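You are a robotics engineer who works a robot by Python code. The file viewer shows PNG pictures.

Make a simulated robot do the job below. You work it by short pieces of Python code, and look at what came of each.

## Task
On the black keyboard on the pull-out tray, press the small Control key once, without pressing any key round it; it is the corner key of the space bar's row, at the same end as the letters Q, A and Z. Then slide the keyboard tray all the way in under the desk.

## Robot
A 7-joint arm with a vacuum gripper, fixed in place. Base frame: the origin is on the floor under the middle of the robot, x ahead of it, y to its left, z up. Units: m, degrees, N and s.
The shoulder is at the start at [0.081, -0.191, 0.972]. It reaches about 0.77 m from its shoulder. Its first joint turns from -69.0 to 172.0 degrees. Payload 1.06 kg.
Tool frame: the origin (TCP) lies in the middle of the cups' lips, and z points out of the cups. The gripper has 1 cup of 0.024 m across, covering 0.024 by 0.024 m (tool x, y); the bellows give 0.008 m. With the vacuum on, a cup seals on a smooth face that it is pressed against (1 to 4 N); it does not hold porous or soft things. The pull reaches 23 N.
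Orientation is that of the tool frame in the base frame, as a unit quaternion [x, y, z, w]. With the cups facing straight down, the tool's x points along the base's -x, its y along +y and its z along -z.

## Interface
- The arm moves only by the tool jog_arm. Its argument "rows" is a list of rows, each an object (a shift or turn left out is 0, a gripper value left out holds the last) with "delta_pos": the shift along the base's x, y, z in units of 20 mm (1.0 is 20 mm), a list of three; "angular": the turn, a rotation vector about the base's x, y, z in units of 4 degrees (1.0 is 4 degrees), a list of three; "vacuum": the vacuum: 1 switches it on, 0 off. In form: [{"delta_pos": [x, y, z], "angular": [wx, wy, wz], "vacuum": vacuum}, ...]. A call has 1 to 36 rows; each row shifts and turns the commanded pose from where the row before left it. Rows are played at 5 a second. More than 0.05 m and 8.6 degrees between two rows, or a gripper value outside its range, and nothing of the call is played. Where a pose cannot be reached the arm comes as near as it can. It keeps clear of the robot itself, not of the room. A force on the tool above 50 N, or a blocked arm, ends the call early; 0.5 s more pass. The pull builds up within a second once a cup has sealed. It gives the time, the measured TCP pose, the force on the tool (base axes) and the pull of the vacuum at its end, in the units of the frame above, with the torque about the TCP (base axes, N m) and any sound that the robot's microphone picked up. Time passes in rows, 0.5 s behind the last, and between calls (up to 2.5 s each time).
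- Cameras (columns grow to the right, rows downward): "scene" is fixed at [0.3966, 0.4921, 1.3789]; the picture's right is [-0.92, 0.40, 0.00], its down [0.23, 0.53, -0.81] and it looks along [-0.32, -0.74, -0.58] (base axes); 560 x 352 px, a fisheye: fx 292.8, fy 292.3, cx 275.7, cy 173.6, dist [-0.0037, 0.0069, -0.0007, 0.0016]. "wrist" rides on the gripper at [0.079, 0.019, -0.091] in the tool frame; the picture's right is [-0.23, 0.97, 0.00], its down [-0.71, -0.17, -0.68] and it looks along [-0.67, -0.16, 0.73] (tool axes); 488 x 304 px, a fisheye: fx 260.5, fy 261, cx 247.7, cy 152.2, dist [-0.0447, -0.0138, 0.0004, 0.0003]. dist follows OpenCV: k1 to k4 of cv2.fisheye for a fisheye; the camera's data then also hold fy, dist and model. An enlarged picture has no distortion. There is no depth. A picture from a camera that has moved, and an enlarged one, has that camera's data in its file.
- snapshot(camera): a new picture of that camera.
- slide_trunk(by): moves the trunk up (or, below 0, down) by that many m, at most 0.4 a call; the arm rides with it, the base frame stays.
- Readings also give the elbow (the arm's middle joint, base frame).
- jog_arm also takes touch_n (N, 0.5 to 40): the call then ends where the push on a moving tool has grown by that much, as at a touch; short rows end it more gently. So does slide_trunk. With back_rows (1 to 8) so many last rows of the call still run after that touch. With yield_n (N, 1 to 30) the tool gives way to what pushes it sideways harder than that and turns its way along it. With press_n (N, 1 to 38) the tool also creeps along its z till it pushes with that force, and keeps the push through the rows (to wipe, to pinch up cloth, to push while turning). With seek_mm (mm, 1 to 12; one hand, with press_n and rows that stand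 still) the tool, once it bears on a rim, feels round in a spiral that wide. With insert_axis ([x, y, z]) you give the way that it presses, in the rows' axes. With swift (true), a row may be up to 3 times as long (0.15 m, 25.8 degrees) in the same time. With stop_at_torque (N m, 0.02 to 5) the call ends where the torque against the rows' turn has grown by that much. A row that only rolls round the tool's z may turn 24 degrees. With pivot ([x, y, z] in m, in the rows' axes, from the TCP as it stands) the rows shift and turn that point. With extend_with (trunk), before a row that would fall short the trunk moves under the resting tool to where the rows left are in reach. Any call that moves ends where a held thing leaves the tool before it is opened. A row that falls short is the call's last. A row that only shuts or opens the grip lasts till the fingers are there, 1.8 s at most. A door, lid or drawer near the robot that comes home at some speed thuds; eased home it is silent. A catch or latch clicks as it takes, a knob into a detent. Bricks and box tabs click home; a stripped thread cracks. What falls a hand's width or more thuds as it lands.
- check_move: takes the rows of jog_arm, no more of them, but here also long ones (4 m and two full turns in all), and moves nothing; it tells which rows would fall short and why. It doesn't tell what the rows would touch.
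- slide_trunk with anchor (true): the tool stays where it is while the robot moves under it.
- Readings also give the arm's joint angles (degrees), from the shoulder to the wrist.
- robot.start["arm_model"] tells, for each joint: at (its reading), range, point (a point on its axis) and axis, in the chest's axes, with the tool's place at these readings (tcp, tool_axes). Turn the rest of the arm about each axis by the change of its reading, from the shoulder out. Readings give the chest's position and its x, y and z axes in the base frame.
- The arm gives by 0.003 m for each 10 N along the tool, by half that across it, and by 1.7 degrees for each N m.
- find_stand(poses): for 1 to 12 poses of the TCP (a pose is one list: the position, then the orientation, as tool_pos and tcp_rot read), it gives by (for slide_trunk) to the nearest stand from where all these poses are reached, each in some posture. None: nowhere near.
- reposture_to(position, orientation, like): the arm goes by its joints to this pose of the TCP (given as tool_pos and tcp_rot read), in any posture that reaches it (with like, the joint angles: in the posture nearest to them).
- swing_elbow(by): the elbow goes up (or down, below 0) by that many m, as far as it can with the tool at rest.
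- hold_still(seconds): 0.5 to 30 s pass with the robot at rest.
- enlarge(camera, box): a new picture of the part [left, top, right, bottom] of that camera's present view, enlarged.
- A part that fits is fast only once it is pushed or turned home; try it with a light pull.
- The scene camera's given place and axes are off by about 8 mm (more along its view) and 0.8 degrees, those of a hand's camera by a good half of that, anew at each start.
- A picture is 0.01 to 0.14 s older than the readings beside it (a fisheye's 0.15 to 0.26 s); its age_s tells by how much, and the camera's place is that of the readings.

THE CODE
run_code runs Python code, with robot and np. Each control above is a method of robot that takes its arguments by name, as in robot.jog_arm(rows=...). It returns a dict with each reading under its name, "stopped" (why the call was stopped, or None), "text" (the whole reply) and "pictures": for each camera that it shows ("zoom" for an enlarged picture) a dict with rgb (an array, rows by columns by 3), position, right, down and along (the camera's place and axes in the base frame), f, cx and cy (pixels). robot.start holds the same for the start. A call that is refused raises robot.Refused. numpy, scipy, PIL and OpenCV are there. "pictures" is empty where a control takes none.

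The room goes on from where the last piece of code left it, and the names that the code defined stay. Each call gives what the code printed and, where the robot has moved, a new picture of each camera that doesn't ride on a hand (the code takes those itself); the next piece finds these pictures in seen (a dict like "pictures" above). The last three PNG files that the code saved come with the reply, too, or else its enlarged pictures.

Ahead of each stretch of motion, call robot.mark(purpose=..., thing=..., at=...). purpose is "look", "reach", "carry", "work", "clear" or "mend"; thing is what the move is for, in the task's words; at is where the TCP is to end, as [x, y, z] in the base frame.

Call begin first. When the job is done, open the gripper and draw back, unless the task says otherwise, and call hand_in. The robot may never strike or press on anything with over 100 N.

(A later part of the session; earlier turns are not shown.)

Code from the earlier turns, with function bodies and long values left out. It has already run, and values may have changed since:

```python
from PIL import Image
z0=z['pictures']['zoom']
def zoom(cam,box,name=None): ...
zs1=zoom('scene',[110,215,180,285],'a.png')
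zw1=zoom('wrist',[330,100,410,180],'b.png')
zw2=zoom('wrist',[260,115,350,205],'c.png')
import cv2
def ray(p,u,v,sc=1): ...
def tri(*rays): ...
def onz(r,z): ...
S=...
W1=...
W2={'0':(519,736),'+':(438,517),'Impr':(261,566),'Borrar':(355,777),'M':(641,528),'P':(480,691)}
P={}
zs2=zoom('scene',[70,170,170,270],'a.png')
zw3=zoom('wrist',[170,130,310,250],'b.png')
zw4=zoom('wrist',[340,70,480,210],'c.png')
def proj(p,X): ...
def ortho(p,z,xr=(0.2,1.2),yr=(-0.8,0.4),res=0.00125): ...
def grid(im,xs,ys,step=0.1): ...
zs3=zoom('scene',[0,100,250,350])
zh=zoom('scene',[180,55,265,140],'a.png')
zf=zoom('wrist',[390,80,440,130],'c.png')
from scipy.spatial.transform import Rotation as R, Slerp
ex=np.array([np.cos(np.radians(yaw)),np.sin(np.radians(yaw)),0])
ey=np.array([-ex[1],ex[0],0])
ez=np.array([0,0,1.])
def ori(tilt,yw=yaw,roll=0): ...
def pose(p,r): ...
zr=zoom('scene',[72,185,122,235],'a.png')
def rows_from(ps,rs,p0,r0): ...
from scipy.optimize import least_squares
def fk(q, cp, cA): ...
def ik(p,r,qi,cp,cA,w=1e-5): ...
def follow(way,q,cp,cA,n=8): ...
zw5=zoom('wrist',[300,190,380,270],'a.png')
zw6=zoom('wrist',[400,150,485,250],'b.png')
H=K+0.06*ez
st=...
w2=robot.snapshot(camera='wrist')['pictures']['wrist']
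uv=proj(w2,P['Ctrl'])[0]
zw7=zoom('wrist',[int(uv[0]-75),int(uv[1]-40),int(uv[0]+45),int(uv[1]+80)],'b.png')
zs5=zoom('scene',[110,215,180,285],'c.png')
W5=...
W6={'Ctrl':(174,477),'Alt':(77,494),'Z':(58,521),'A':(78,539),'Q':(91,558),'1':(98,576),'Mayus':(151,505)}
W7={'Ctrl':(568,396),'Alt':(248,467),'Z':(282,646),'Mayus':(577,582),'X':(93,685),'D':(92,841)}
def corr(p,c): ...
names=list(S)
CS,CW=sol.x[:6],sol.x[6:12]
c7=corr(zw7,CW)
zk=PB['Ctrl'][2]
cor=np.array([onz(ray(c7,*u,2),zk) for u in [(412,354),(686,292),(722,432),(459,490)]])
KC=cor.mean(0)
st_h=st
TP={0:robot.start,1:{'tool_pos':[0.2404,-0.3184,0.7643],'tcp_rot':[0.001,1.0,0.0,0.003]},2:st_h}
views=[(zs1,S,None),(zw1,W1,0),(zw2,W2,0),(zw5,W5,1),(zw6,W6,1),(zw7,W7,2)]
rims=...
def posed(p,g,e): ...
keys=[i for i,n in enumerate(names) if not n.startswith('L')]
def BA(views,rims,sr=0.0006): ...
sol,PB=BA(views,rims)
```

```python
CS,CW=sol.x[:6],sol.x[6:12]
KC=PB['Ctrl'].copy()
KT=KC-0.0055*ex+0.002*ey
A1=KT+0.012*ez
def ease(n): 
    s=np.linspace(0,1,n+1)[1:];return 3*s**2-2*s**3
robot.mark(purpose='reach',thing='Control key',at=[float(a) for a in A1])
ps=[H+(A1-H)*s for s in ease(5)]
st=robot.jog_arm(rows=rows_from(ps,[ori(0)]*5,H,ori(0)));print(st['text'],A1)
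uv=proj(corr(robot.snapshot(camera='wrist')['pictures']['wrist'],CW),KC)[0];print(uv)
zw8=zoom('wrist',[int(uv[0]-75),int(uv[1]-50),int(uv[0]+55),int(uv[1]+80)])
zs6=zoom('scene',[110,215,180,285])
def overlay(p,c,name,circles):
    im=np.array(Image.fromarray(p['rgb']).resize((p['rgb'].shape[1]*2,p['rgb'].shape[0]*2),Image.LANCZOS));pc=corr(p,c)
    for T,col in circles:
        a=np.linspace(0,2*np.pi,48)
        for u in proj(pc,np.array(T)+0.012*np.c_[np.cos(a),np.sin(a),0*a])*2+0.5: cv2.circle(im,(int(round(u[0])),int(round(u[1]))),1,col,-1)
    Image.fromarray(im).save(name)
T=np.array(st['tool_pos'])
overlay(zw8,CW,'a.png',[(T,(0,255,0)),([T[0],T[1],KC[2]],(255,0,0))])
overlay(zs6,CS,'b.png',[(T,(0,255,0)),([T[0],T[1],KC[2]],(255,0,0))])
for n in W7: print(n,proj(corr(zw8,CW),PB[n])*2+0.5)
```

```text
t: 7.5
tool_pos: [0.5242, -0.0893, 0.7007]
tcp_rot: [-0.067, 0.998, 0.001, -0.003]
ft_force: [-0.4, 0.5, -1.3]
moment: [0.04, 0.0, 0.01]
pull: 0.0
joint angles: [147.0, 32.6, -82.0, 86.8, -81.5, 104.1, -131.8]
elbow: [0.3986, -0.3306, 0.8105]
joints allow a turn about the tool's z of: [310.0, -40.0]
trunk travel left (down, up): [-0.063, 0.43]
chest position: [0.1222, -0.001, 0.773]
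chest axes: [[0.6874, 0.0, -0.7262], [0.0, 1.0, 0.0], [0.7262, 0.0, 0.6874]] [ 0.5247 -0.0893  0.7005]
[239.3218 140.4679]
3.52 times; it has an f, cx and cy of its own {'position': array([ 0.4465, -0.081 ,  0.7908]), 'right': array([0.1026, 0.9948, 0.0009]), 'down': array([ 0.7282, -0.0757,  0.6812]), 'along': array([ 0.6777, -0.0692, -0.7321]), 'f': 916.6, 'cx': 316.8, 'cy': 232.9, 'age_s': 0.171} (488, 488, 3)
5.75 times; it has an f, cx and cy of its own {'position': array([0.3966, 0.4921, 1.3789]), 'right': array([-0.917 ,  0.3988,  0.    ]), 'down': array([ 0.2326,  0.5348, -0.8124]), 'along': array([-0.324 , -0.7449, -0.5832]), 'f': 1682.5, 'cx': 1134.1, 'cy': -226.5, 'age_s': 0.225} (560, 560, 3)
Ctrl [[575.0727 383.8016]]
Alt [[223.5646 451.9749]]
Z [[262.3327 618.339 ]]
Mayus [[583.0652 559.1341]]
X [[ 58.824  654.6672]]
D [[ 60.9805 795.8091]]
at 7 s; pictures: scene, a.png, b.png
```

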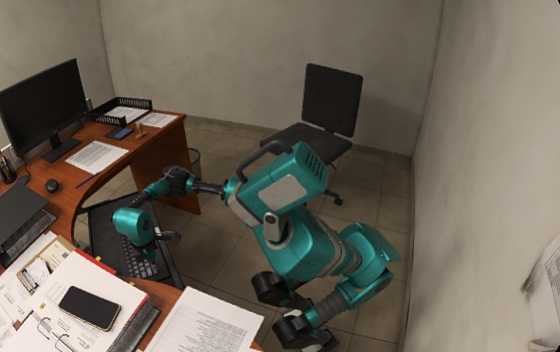

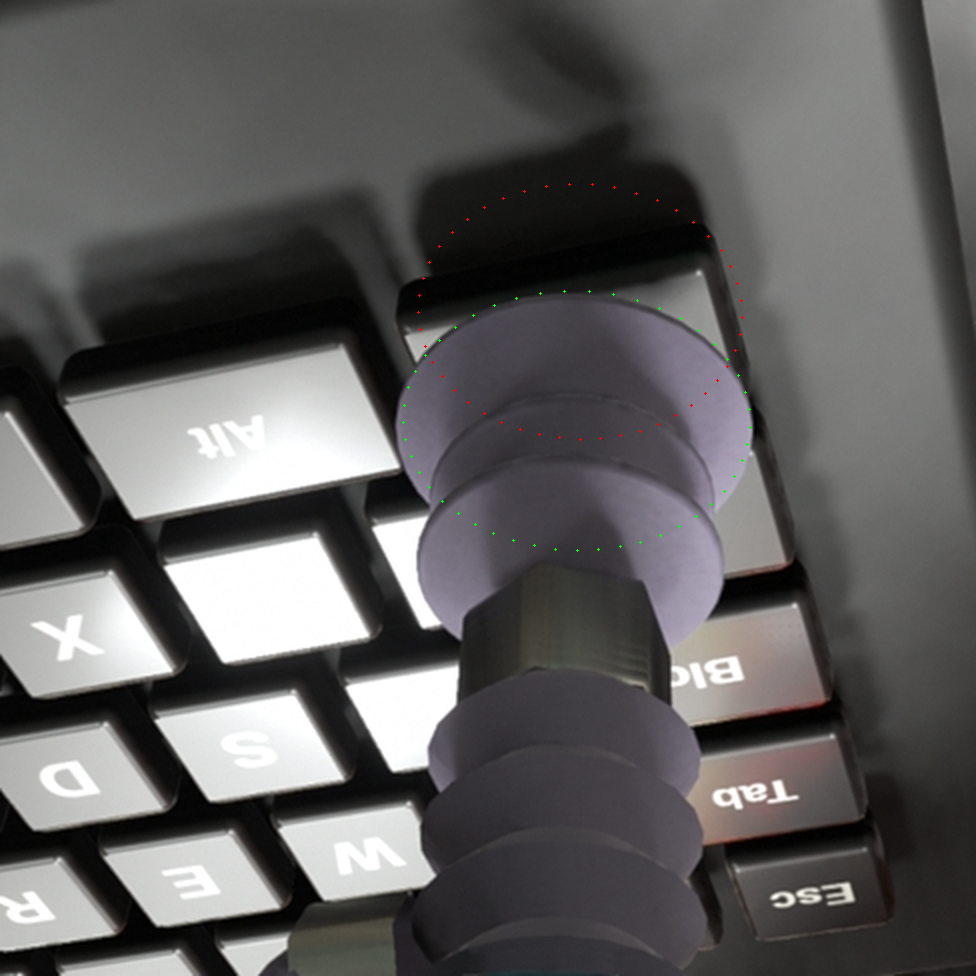

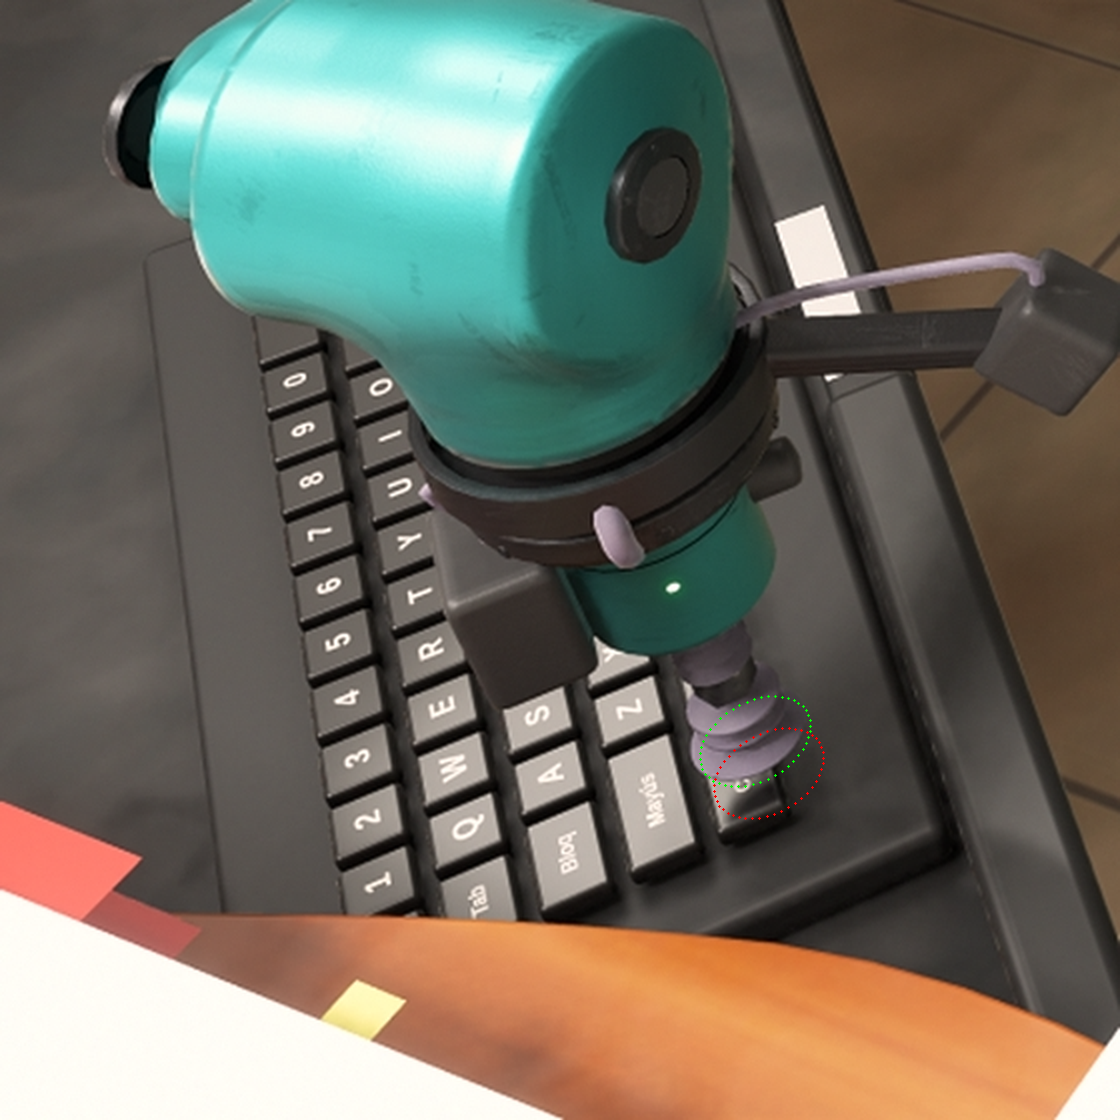

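```python
robot.mark(purpose='work',thing='Control key',at=[float(a) for a in KT-0.005*ez])
rows=[{'delta_pos':[float(a) for a in (-0.0025*ez-(0.0002*ex if i<3 else 0))/0.02],'vacuum':0} for i in range(11)]
rows+=[{'delta_pos':[0,0,0.75]},{'delta_pos':[0,0,0.6]}]
st=robot.jog_arm(rows=rows,touch_n=4,back_rows=2);print(st['text']);print(st['stopped'])
zw9=zoom('wrist',[164,80,294,210],'a.png')
zs7=zoom('scene',[110,215,180,285],'b.png')
```

```text
t: 10.9
tool_pos: [0.5244, -0.0904, 0.7077]
tcp_rot: [-0.067, 0.998, 0.001, -0.003]
ft_force: [-1.2, 0.7, -0.4]
moment: [0.03, -0.02, -0.02]
pull: 0.1
joint angles: [147.2, 32.5, -81.0, 86.7, -81.3, 105.1, -131.6]
elbow: [0.4011, -0.3317, 0.8133]
joints allow a turn about the tool's z of: [310.0, -40.0]
a touch in row 11; it went on from row 12
trunk travel left (down, up): [-0.062, 0.43]
chest position: [0.1222, -0.001, 0.773]
chest axes: [[0.6875, 0.0, -0.7262], [0.0, 1.0, 0.0], [0.7262, 0.0, 0.6875]]
heard: click
None
3.52 times; it has an f, cx and cy of its own {'position': array([ 0.4434, -0.0817,  0.7984]), 'right': array([0.1019, 0.9948, 0.0029]), 'down': array([ 0.7271, -0.0765,  0.6823]), 'along': array([ 0.6789, -0.0674, -0.7311]), 'f': 916.6, 'cx': 317.2, 'cy': 272.2, 'age_s': 0.175} (488, 488, 3)
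5.75 times; it has an f, cx and cy of its own {'position': array([0.3966, 0.4921, 1.3789]), 'right': array([-0.917 ,  0.3988,  0.    ]), 'down': array([ 0.2326,  0.5348, -0.8124]), 'along': array([-0.324 , -0.7449, -0.5832]), 'f': 1682.5, 'cx': 1134.1, 'cy': -226.5, 'age_s': 0.229} (560, 560, 3)
at 11 s; pictures: scene, a.png, b.png
```

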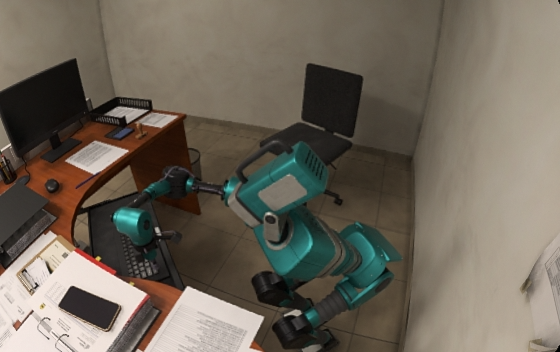

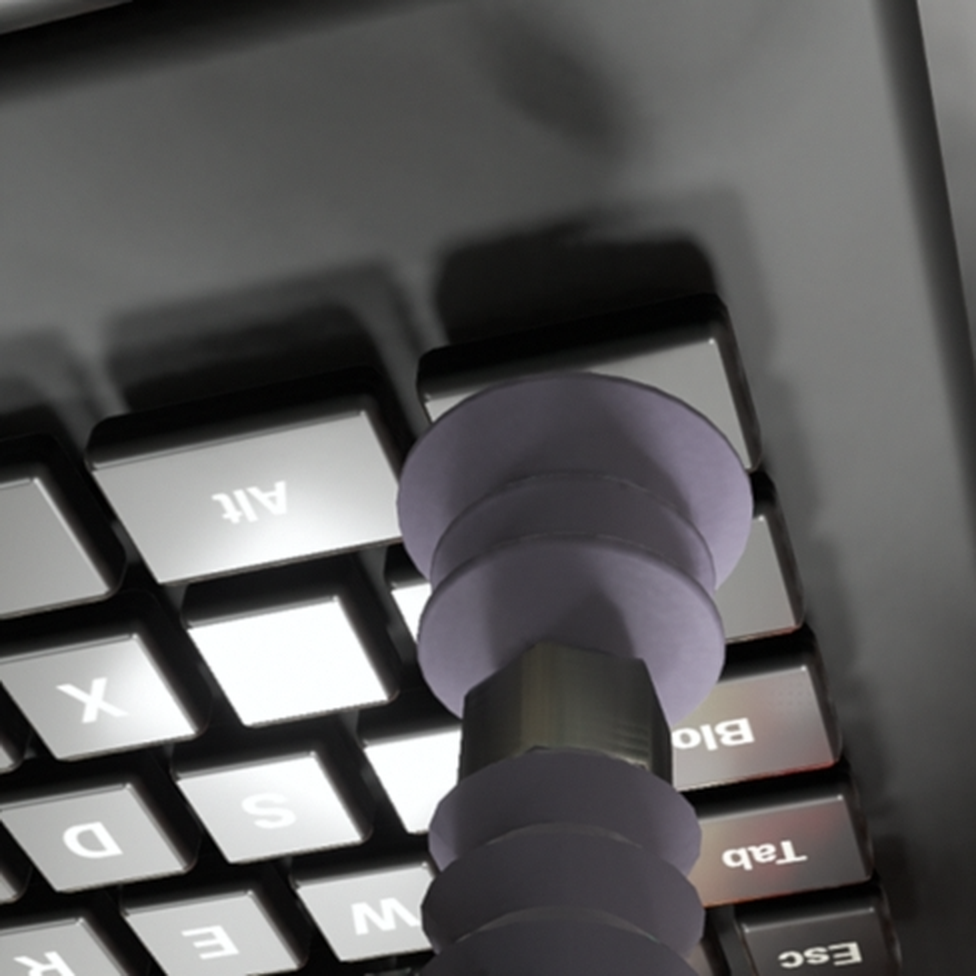

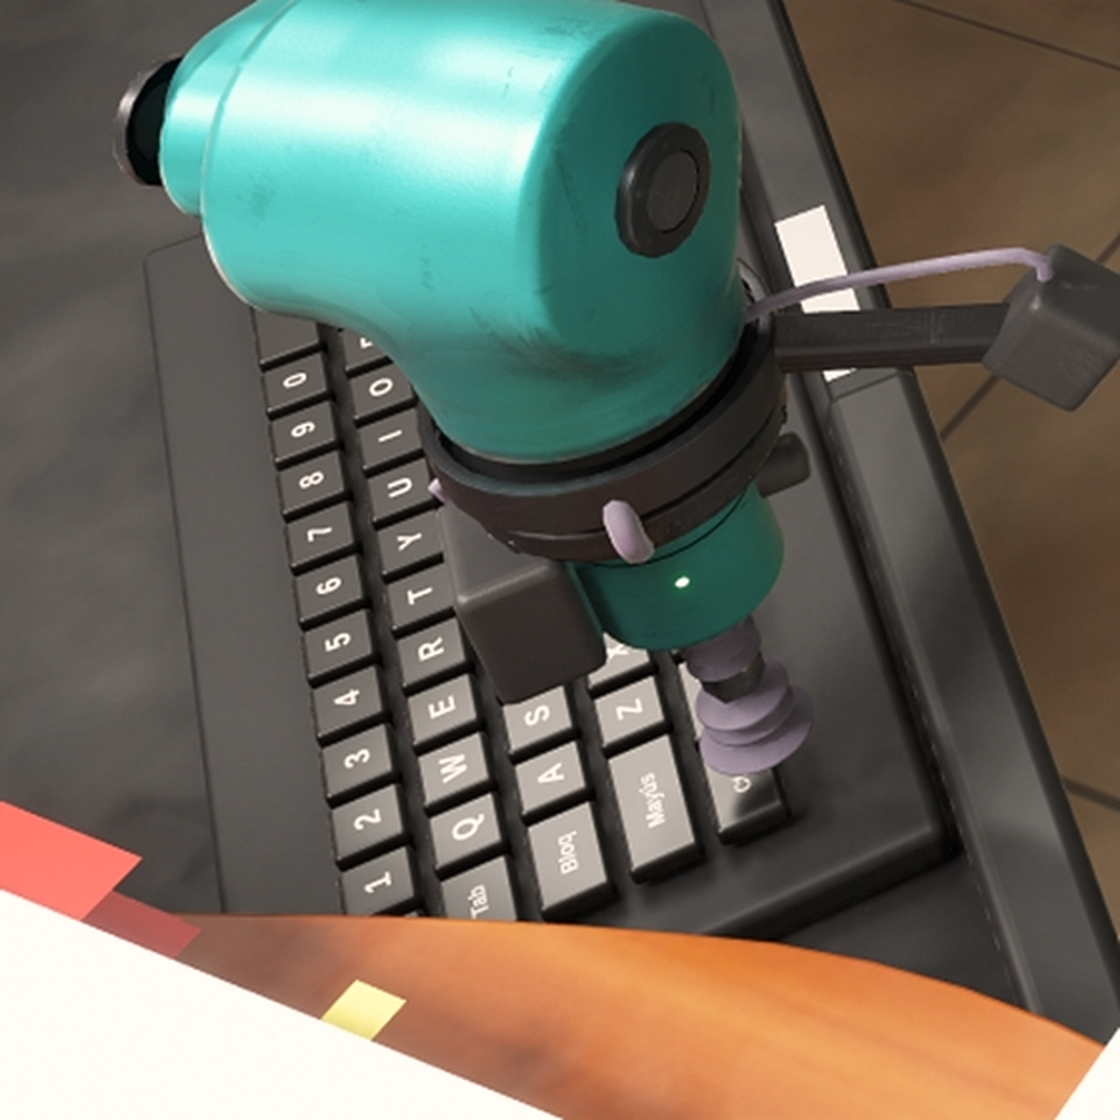

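```python
def edge(obs):
    # line along ey: solve (s,z) in the ex-ez plane
    A=[];b=[]
    for p,c,u in obs:
        o,d=ray(corr(p,c),*u,2);n=np.cross(d,ey);n/=np.linalg.norm(n);A.append([n@ex,n[2]]);b.append(n@o)
    return np.linalg.lstsq(np.array(A),np.array(b),rcond=None)[0]
print('board bottom',edge([(zw2,CW,(600,120)),(zw5,CW,(530,172))]))
print('lip bottom',edge([(zw2,CW,(620,163)),(zw5,CW,(545,246))]))
print('lip top front R',edge([(zw2,CW,(700,178)),(zw5,CW,(570,301))]))
print('lip top front L',edge([(zw2,CW,(790,172)),(zw5,CW,(700,317))]))
print('label',PB['L2']@ex,PB['L3']@ex,PB['L3'][2],'lat',PB['L2']@ey,PB['L3']@ey,'ctrl',KC@ex,KC@ey)
print('paper',tri(ray(corr(z0,CS),467,356),ray(corr(zw4,CW),633,388,2)))
for u in [(72,752),(66,672),(90,548),(161,412),(278,278)]:
    X=onz(ray(corr(zs2,CS),*u,2),0.75);print('desk edge',X,X@ex,X@ey)
for u in [(560,974),(124,801)]:
    X=onz(ray(corr(zs2,CS),*u,2),0.806);print('binder',X,X@ex,X@ey)
for n,uv,zz in [('inner',(832,262),0.677),('inner back',(300,415),0.677),('mid',(550,336),0.679),('outer',(239,417),0.681),('corner',(917,252),0.678)]:
    X=onz(ray(corr(zs2,CS),*uv,2),zz);print(n,X,X@ex,X@ey)
X=tri(ray(corr(zf,CW),625,465,2),ray(corr(zw6,CW),655,262,2))[0];print('left corner',X,X@ex,X@ey)
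```

```text
board bottom [0.4523 0.6539]
lip bottom [0.4547 0.6652]
lip top front R [0.4569 0.6735]
lip top front L [0.4556 0.6805]
label 0.45692826004634773 0.45735969403006627 0.6781938151424562 lat -0.35030412891308926 -0.2840016718974928 ctrl 0.5132339509382763 -0.16165001303708468
paper (array([0.4413, 0.0404, 0.7494]), [0.0002, 0.0002])
desk edge [ 0.7968 -0.2335  0.75  ] 0.757755590932172 -0.3394357197309862
desk edge [ 0.8075 -0.2771  0.75  ] 0.7624038632357422 -0.3840884395996253
desk edge [ 0.8139 -0.3465  0.75  ] 0.7593478136492101 -0.4537400526507794
desk edge [ 0.8049 -0.426   0.75  ] 0.7396778374286681 -0.5312616978552528
desk edge [ 0.7754 -0.5082  0.75  ] 0.6992546337613771 -0.608754305596996
binder [ 0.6118 -0.0183  0.806 ] 0.6036169829097358 -0.10118513579809567
binder [ 0.7411 -0.1401  0.806 ] 0.7152698691244753 -0.23940053206532158
inner [ 0.5661 -0.5278  0.677 ] 0.4891932785132389 -0.5997647403060322
inner back [ 0.7937 -0.5044  0.677 ] 0.7178965439289525 -0.6074809454448492
mid [ 0.6911 -0.5179  0.679 ] 0.6144737893239511 -0.6068800997583917
outer [ 0.8169 -0.5084  0.681 ] 0.7403379036820268 -0.6145230747653639
corner [ 0.5262 -0.5179  0.678 ] 0.45103286299834555 -0.5845423804859565
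left corner [0.4571 0.013  0.6772] 0.45464490102357635 -0.049164065736950896
at 11 s; pictures: none, as the robot has not moved
```

```python
for p,a,b in [(zs2,(832,262),(556,341)),(zr,(885,347),(310,517))]:
    d=onz(ray(corr(p,CS),*b,2),0.678)-onz(ray(corr(p,CS),*a,2),0.678);print('rail dir',np.degrees(np.arctan2(d[1],d[0])))
def stz(s,t,z): return s*ex+t*ey+z*ez
pc=np.array(st['tool_pos']);qn=np.array(st['joint angles']);cp=np.array(st['chest position']);cA=np.array(st['chest axes'])
def plan(tilt,t1,z1,n=16):
    B=[pc,stz(0.46,-0.21,0.722),stz(0.405,t1+0.02,0.70),stz(0.428,t1,z1)]
    u=np.linspace(0,1,n+1)[1:];u=0.5*u+0.5*(3*u**2-2*u**3)
    ps=[(1-s)**3*B[0]+3*s*(1-s)**2*B[1]+3*s*s*(1-s)*B[2]+s**3*B[3] for s in u]
    return ps,[ori(tilt*s) for s in u]
for tilt,t1 in [(55,-0.33),(62,-0.35),(68,-0.36),(75,-0.38)]:
    ps,rs=plan(tilt,t1,0.657)
    ps2=ps+[stz(s,t1,0.657) for s in np.linspace(0.45,0.75,11)];rs2=rs+[ori(tilt)]*11
    print(tilt,t1,robot.check_move(rows=rows_from(ps2,rs2,pc,ori(0)))['text'])
    follow([(ps2[i],rs2[i]) for i in (5,10,12,15,20,26)],qn,cp,cA,n=4)
print(np.array([[p@ex,p@ey,p[2]] for p in ps]))
```

```text
rail dir 5.7237023666752345
rail dir 6.906606932025626
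55 -0.33 every row is in reach
   [ 0.485 -0.16   0.71 ] [ 148.   54.  -76.  113.  -90.   97. -128.] err 0.0000 elbow [ 0.331 -0.42   0.805]
   [ 0.461 -0.238  0.687] [ 144.   83.  -75.  134. -102.   76. -135.] err 0.0000 elbow [ 0.2   -0.488  0.774]
   [ 0.462 -0.257  0.674] [ 141.   91.  -77.  137. -108.   65. -137.] err 0.0000 elbow [ 0.157 -0.495  0.766]
   [ 0.469 -0.269  0.657] [ 138.   97.  -82.  139. -119.   53. -134.] err 0.0000 elbow [ 0.13  -0.495  0.762]
   [ 0.61  -0.25   0.657] [ 137.   71.  -83.  111. -122.   52. -137.] err 0.0000 elbow [ 0.262 -0.468  0.762]
   [ 0.788 -0.225  0.657] [ 134.   40.  -81.   59. -109.   42. -163.] err 0.0000 elbow [ 0.385 -0.364  0.753]
62 -0.35 every row is in reach
   [ 0.486 -0.166  0.71 ] [ 148.   56.  -76.  115.  -91.   95. -129.] err 0.0000 elbow [ 0.323 -0.426  0.803]
   [ 0.464 -0.254  0.687] [ 143.   89.  -76.  135. -105.   70. -138.] err 0.0000 elbow [ 0.17  -0.493  0.769]
   [ 0.464 -0.276  0.674] [ 140.   98.  -80.  138. -112.   56. -139.] err 0.0000 elbow [ 0.123 -0.495  0.763]
   [ 0.472 -0.289  0.657] [ 138.  103.  -86.  140. -126.   43. -134.] err 0.0000 elbow [ 0.098 -0.493  0.76 ]
   [ 0.612 -0.269  0.657] [ 137.   75.  -87.  113. -129.   43. -133.] err 0.0000 elbow [ 0.241 -0.477  0.762]
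   [ 0.791 -0.245  0.657] [ 135.   44.  -86.   62. -110.   31. -160.] err 0.0000 elbow [ 0.374 -0.38   0.753]
68 -0.36 every row is in reach
   [ 0.486 -0.168  0.71 ] [ 148.   57.  -76.  117.  -92.   94. -128.] err 0.0000 elbow [ 0.318 -0.43   0.802]
   [ 0.465 -0.262  0.687] [ 142.   93.  -77.  137. -107.   64. -138.] err 0.0000 elbow [ 0.15  -0.495  0.766]
   [ 0.466 -0.285  0.674] [ 140.  102.  -82.  139. -116.   49. -139.] err 0.0000 elbow [ 0.102 -0.493  0.761]
   [ 0.473 -0.299  0.657] [ 139.  106.  -90.  140. -134.   36. -130.] err 0.0000 elbow [ 0.081 -0.49   0.756]
   [ 0.614 -0.279  0.657] [ 140.   77.  -91.  115. -138.   37. -125.] err 0.0000 elbow [ 0.23  -0.48   0.763]
   [ 0.792 -0.255  0.657] [ 139.   45.  -95.   64. -114.   22. -151.] err 0.0000 elbow [ 0.368 -0.387  0.764]
75 -0.38 every row is in reach
   [ 0.487 -0.174  0.71 ] [ 148.   59.  -75.  118.  -94.   92. -129.] err 0.0000 elbow [ 0.31  -0.437  0.8  ]
   [ 0.467 -0.279  0.687] [ 142.   98.  -79.  137. -110.   56. -141.] err 0.0000 elbow [ 0.121 -0.495  0.763]
   [ 0.468 -0.304  0.674] [ 140.  107.  -86.  138. -121.   39. -140.] err 0.0000 elbow [ 0.076 -0.489  0.757]
   [ 0.476 -0.318  0.657] [ 145.  110.  -99.  139. -143.   27. -127.] err 0.0000 elbow [ 0.06  -0.485  0.743]
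   [ 0.616 -0.299  0.657] [ 146.   80. -101.  116. -153.   31. -112.] err 0.0000 elbow [ 0.217 -0.484  0.767]
   [ 0.795 -0.275  0.657] [ 149.   44. -113.   66. -139.   12. -114.] err 0.0000 elbow [ 0.367 -0.384  0.797]
[[ 0.502  -0.1666  0.7091]
 [ 0.4953 -0.1751  0.7105]
 [ 0.4872 -0.1867  0.7116]
 [ 0.4782 -0.2013  0.712 ]
 [ 0.4687 -0.2187  0.7116]
 [ 0.459  -0.2384  0.7101]
 [ 0.4497 -0.2596  0.7076]
 [ 0.4413 -0.2813  0.7038]
 [ 0.4341 -0.3025  0.6991]
 [ 0.4286 -0.3222  0.6934]
 [ 0.4248 -0.3394  0.6871]
 [ 0.4229 -0.3537  0.6805]
 [ 0.4227 -0.3646  0.6738]
 [ 0.4238 -0.3723  0.6674]
 [ 0.4258 -0.3773  0.6617]
 [ 0.428  -0.38    0.657 ]]
at 11 s; pictures: scene
```

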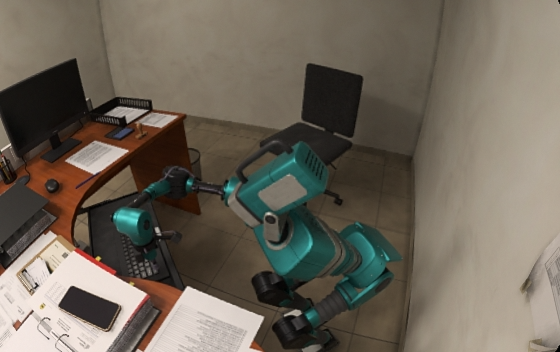

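```python
TILT=62;T1=-0.345;Z1=0.656
ps,rs=plan(TILT,T1,Z1,n=13)
robot.mark(purpose='reach',thing='keyboard tray',at=[float(a) for a in ps[-1]])
rows=rows_from(ps,rs,pc,ori(0));print(max(np.linalg.norm(r['angular'])*4 for r in rows))
st=robot.jog_arm(rows=rows);print(st['text'],ps[-1])
w3=robot.snapshot(camera='wrist')['pictures']['wrist']
Image.fromarray(w3['rgb']).resize((976,608),Image.LANCZOS).rotate(180).save('a.png')
zs8=zoom('scene',[100,170,220,290],'b.png')
```

```text
5.954483386436055
t: 13.9
tool_pos: [0.4696, -0.2824, 0.6555]
tcp_rot: [-0.059, 0.855, 0.035, 0.514]
ft_force: [-0.7, -0.2, -0.8]
moment: [0.0, 0.03, 0.01]
pull: 0.0
joint angles: [135.6, 102.0, -83.6, 140.7, -127.4, 43.4, -131.1]
elbow: [0.0996, -0.4928, 0.7609]
joints allow a turn about the tool's z of: [310.0, -40.0]
trunk travel left (down, up): [-0.062, 0.43]
chest position: [0.1224, 0.0005, 0.7723]
chest axes: [[0.6871, 0.0, -0.7266], [0.0, 1.0, 0.0], [0.7266, 0.0, 0.6871]] [ 0.4709 -0.2837  0.656 ]
3.55 times; it has an f, cx and cy of its own {'position': array([0.3966, 0.4921, 1.3789]), 'right': array([-0.917 ,  0.3988,  0.    ]), 'down': array([ 0.2326,  0.5348, -0.8124]), 'along': array([-0.324 , -0.7449, -0.5832]), 'f': 1040.2, 'cx': 760.1, 'cy': 34.7, 'age_s': 0.233} (560, 560, 3)
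at 14 s; pictures: scene, a.png, b.png
```

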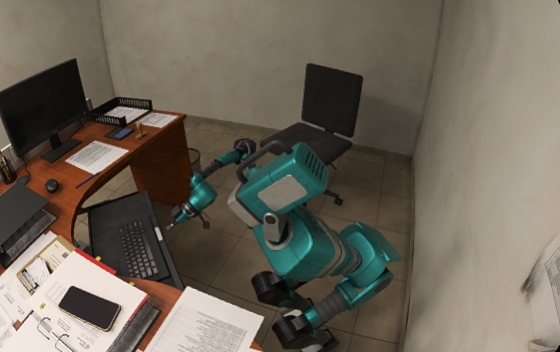

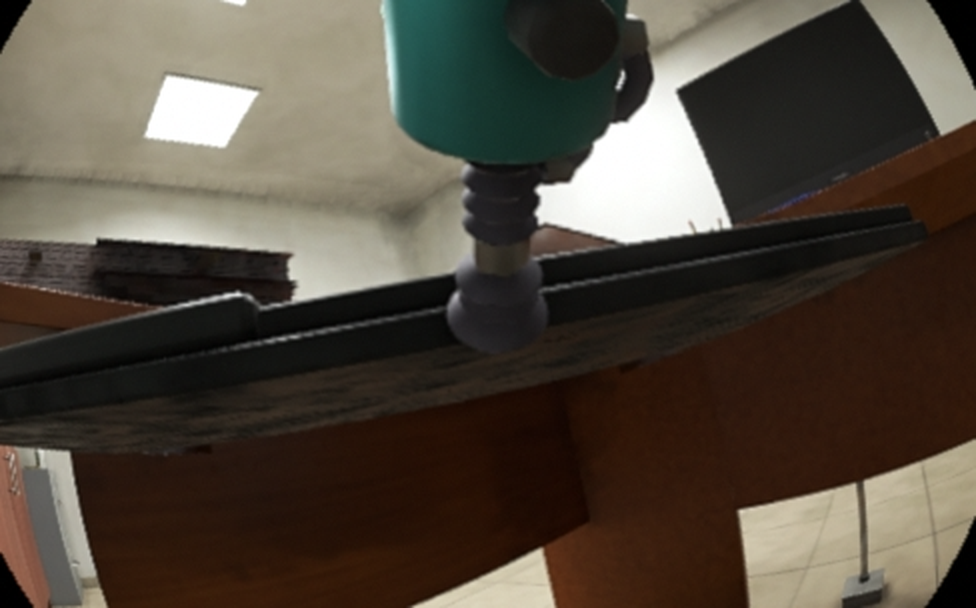

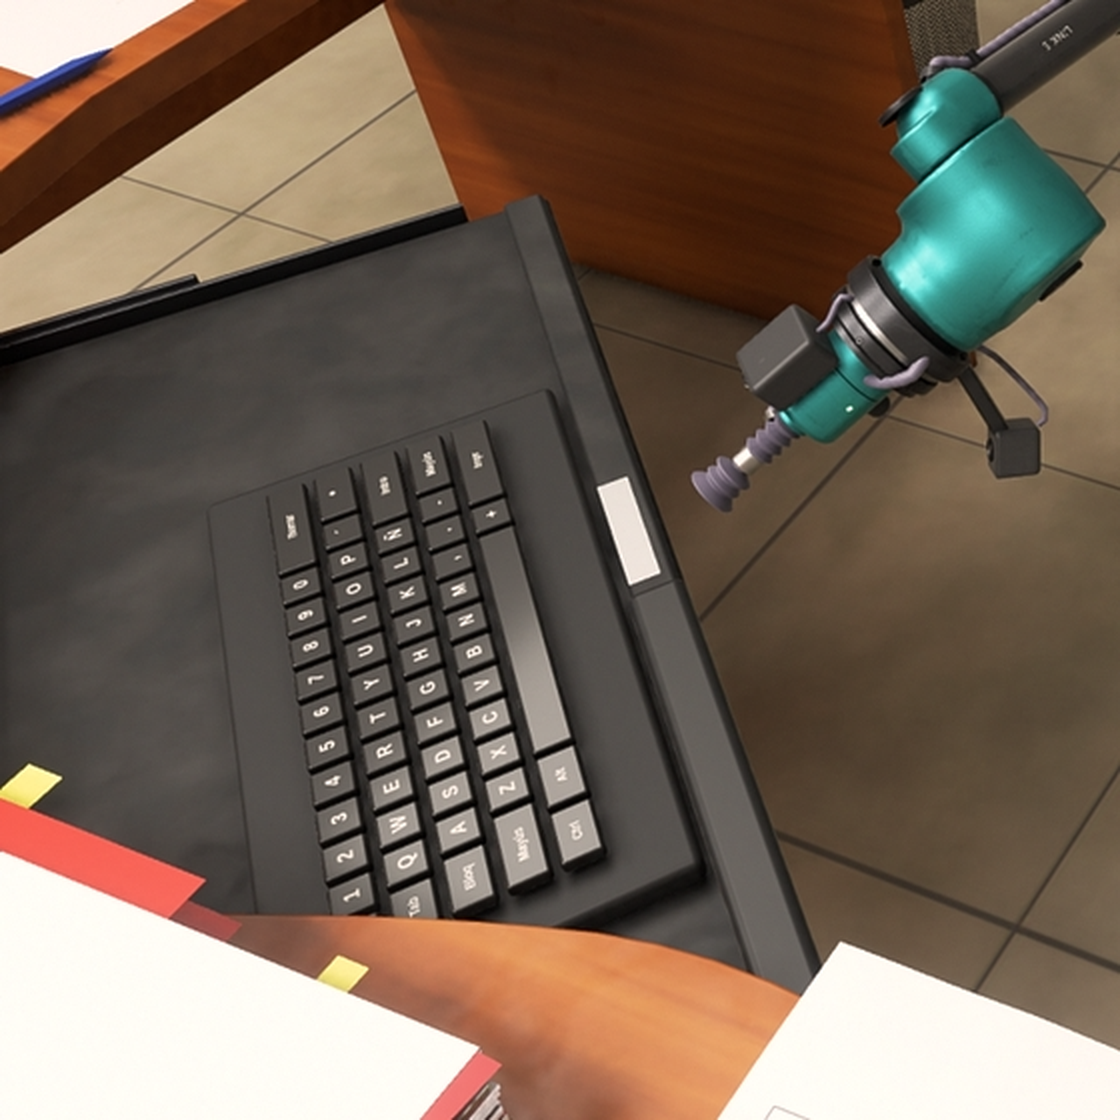

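```python
print('board bottom',edge([(zw2,CW,(600,120)),(zw5,CW,(530,172)),(w3,CW,(975-560,607-323))]))
print('board top',edge([(zw2,CW,(620,160)),(zw5,CW,(545,243)),(w3,CW,(975-560,607-286))]))
print('lip top',edge([(zw2,CW,(700,182)),(zw5,CW,(570,305)),(w3,CW,(975-560,607-253))]))
pd=np.array([np.cos(np.radians(7.2)),np.sin(np.radians(7.2)),0])
steps=[0.005,0.006,0.006,0.006,0.007,0.009]+[0.012]*16+[0.010,0.008,0.006]
print(sum(steps))
rows=[{'delta_pos':[float(a) for a in pd*s/0.02]} for s in steps]
print(robot.check_move(rows=rows+[{'delta_pos':[float(a) for a in pd*0.01/0.02]}]*6)['text'])
```

```text
board bottom [0.4535 0.6528]
board top [0.4546 0.6646]
lip top [0.4556 0.6754]
0.255
every row is in reach
at 14 s; pictures: scene
```

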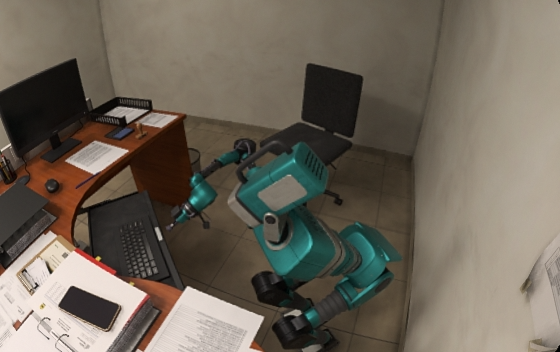

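```python
pc=np.array(st['tool_pos'])
steps=[0.012]*22+[0.003]*14
rows=[{'delta_pos':[float(a) for a in pd*s/0.02]} for s in steps]
robot.mark(purpose='work',thing='keyboard tray',at=[float(a) for a in pc+0.282*pd])
st=robot.jog_arm(rows=rows,touch_n=18);print(st['text']);print(np.array(st['tool_pos'])@ex)
w4=robot.snapshot(camera='wrist')['pictures']['wrist']
Image.fromarray(w4['rgb']).resize((976,608),Image.LANCZOS).rotate(180).save('a.png')
zs9=zoom('scene',[60,170,170,280],'b.png')
zr2=zoom('scene',[72,185,122,235],'c.png')
```

```text
t: 26.3
tool_pos: [0.7411, -0.2477, 0.6542]
tcp_rot: [-0.058, 0.856, 0.033, 0.513]
ft_force: [-6.4, -1.0, -0.4]
moment: [0.0, -0.08, 0.02]
pull: 0.0
joint angles: [134.9, 52.7, -85.9, 78.9, -120.2, 35.4, -147.1]
elbow: [0.3394, -0.4122, 0.7575]
joints allow a turn about the tool's z of: [360.0, -60.0]
trunk travel left (down, up): [-0.064, 0.429]
chest position: [0.1205, 0.0001, 0.775]
chest axes: [[0.6885, 0.0001, -0.7252], [0.0, 1.0, 0.0001], [0.7252, 0.0, 0.6885]]
stopped in row 29: the force on the tool changed by as much as was asked; the commanded pose now lies on the row's line, as far along as the tool got
0.700632416000453
3.27 times; it has an f, cx and cy of its own {'position': array([0.3966, 0.4921, 1.3789]), 'right': array([-0.917 ,  0.3988,  0.    ]), 'down': array([ 0.2326,  0.5348, -0.8124]), 'along': array([-0.324 , -0.7449, -0.5832]), 'f': 956.8, 'cx': 921.0, 'cy': 59.4, 'age_s': 0.226} (560, 560, 3)
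7.05 times; it has an f, cx and cy of its own {'position': array([0.3966, 0.4921, 1.3789]), 'right': array([-0.917 ,  0.3988,  0.    ]), 'down': array([ 0.2326,  0.5348, -0.8124]), 'along': array([-0.324 , -0.7449, -0.5832]), 'f': 2064.9, 'cx': 1757.3, 'cy': -29.7, 'age_s': 0.226} (560, 560, 3)
at 26 s; pictures: scene, a.png, b.png, c.png
```

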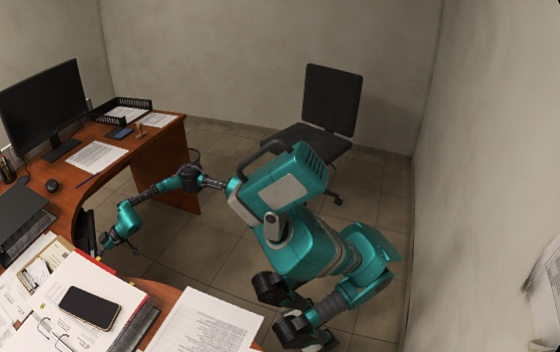

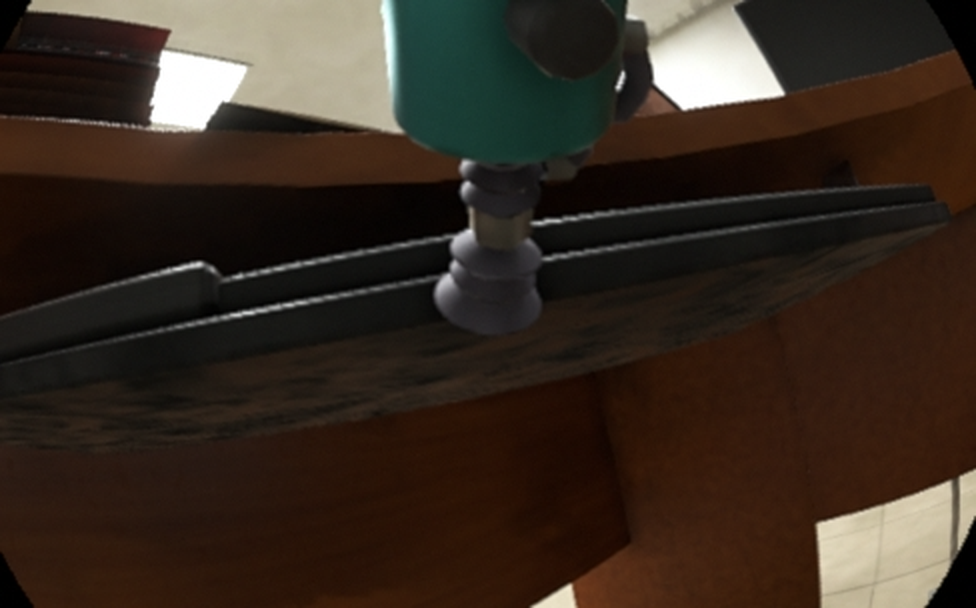

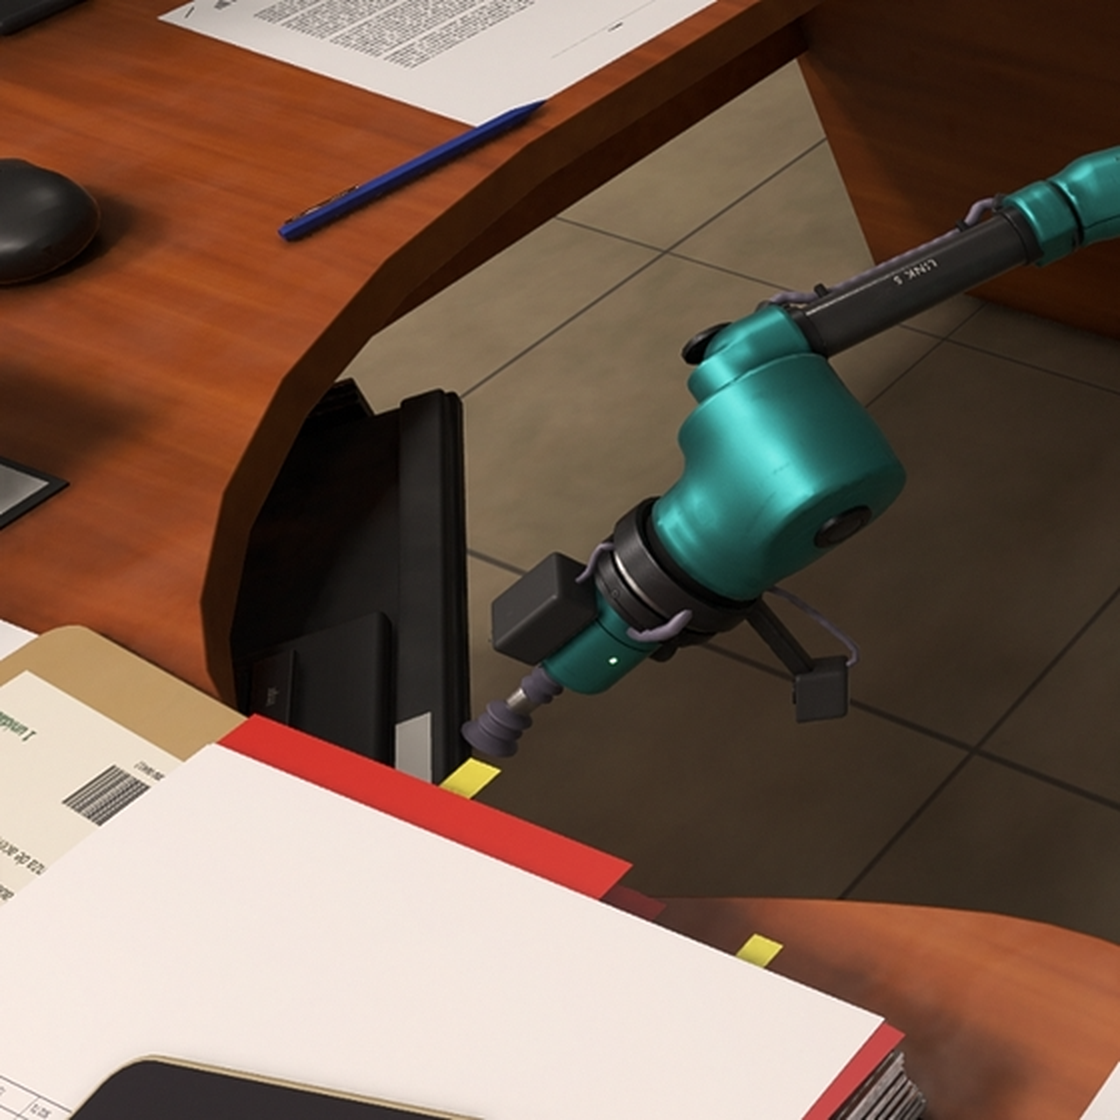

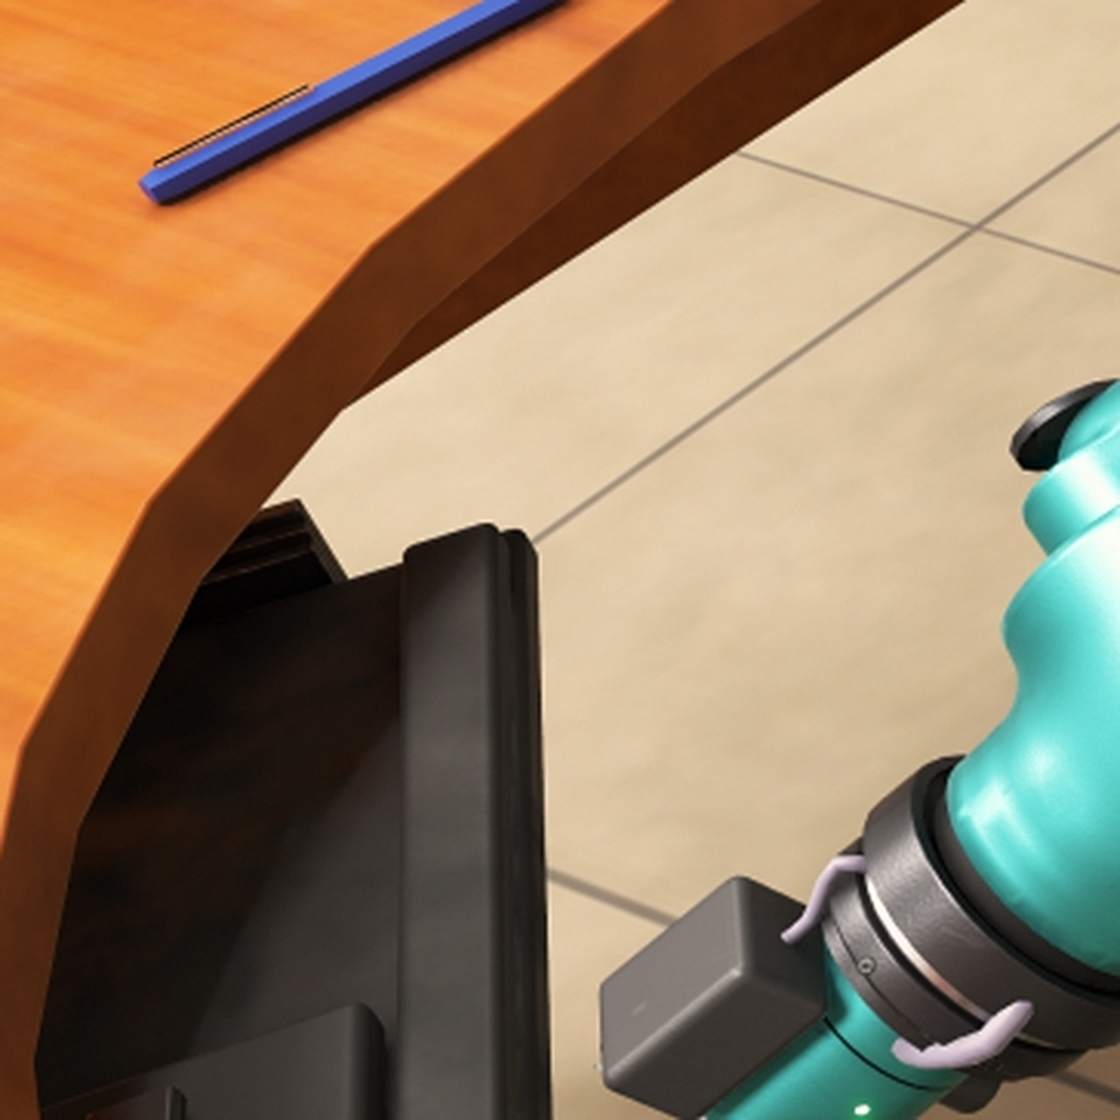

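```python
zr3=zoom('scene',[78,200,100,222])
im=(255*(zr3['rgb']/255.)**0.5).astype(np.uint8);Image.fromarray(im).resize((1120,1120),Image.LANCZOS).save('a.png')
X=onz(ray(corr(zr2,CS),493,524,2),0.678);print('corner',X,X@ex,'travel',X@ex-0.4510)
X=onz(ray(corr(zr2,CS),314,545,2),0.677);print('inner',X,X@ex)
X=onz(ray(corr(zr2,CS),299,499,2),0.681);print('outer',X,X@ex)
X=onz(ray(corr(zr2,CS),362,1005,2),0.678);X0=onz(ray(corr(zs2,CS),925,455,2),0.678);print('keyboard moved',X-X0,(X-X0)@ex)
```

```text
7.13 times; it has an f, cx and cy of its own {'position': array([0.3966, 0.4921, 1.3789]), 'right': array([-0.917 ,  0.3988,  0.    ]), 'down': array([ 0.2326,  0.5348, -0.8124]), 'along': array([-0.324 , -0.7449, -0.5832]), 'f': 2089.0, 'cx': 1843.6, 'cy': -35.7, 'age_s': 0.226} (560, 560, 3)
corner [ 0.7738 -0.4848  0.678 ] 0.7008907063966413 travel 0.2498907063966413
inner [ 0.8131 -0.495   0.677 ] 0.7384316205620296
outer [ 0.817  -0.5097  0.681 ] 0.7402966393229637
keyboard moved [0.2477 0.0358 0.    ] 0.2502664175520084
at 26 s; pictures: a.png
```

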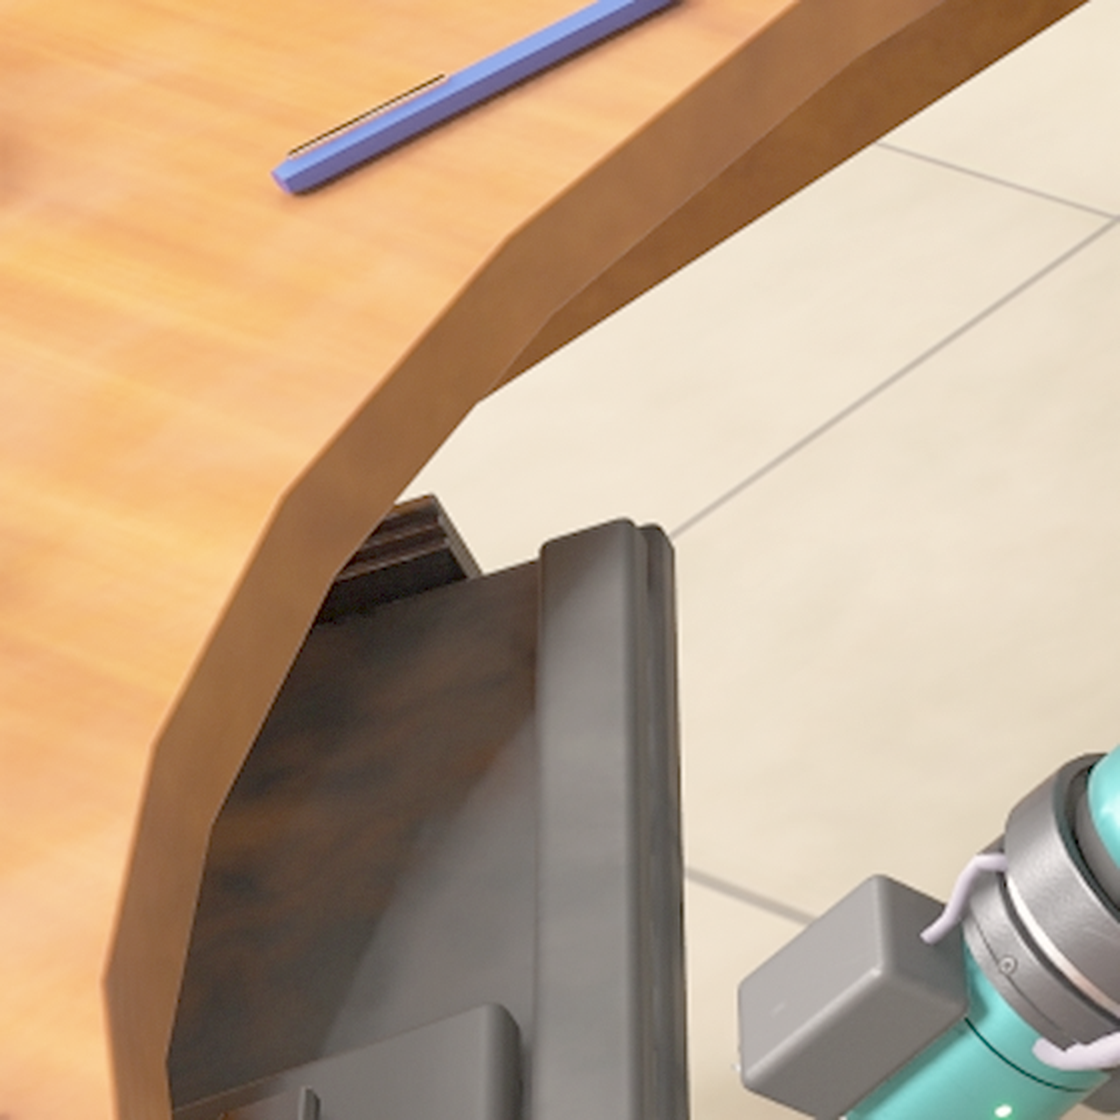

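```python
pc=np.array(st['tool_pos']);E=pc-0.14*pd+0.04*ez
robot.mark(purpose='clear',thing='keyboard tray',at=[float(a) for a in E])
rows=rows_from([pc+(E-pc)*s for s in ease(7)],[ori(TILT)]*7,pc,ori(TILT))
st=robot.jog_arm(rows=rows);print(st['text'])
zr4=zoom('scene',[78,200,100,222])
im=(255*(zr4['rgb']/255.)**0.5).astype(np.uint8);Image.fromarray(im).resize((1120,1120),Image.LANCZOS).save('a.png')
zs10=zoom('scene',[0,100,250,350])
Image.fromarray(np.hstack([zs3['rgb'],zs10['rgb']])).save('b.png')
```

```text
t: 28.2
tool_pos: [0.6042, -0.2658, 0.6951]
tcp_rot: [-0.058, 0.856, 0.033, 0.513]
ft_force: [-0.3, 0.8, 0.7]
moment: [0.0, -0.01, -0.01]
pull: 0.0
joint angles: [137.8, 75.7, -80.5, 114.1, -122.9, 48.4, -137.0]
elbow: [0.2378, -0.4779, 0.7687]
joints allow a turn about the tool's z of: [320.0, -40.0]
trunk travel left (down, up): [-0.064, 0.429]
chest position: [0.1208, 0.0001, 0.7749]
chest axes: [[0.6882, -0.0001, -0.7255], [0.0, 1.0, 0.0], [0.7255, 0.0, 0.6882]]
7.13 times; it has an f, cx and cy of its own {'position': array([0.3966, 0.4921, 1.3789]), 'right': array([-0.917 ,  0.3988,  0.    ]), 'down': array([ 0.2326,  0.5348, -0.8124]), 'along': array([-0.324 , -0.7449, -0.5832]), 'f': 2089.0, 'cx': 1843.6, 'cy': -35.7, 'age_s': 0.25} (560, 560, 3)
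1.19 times; it has an f, cx and cy of its own {'position': array([0.3966, 0.4921, 1.3789]), 'right': array([-0.917 ,  0.3988,  0.    ]), 'down': array([ 0.2326,  0.5348, -0.8124]), 'along': array([-0.324 , -0.7449, -0.5832]), 'f': 349.2, 'cx': 590.8, 'cy': 156.4, 'age_s': 0.25} (560, 560, 3)
at 28 s; pictures: scene, a.png, b.png
```

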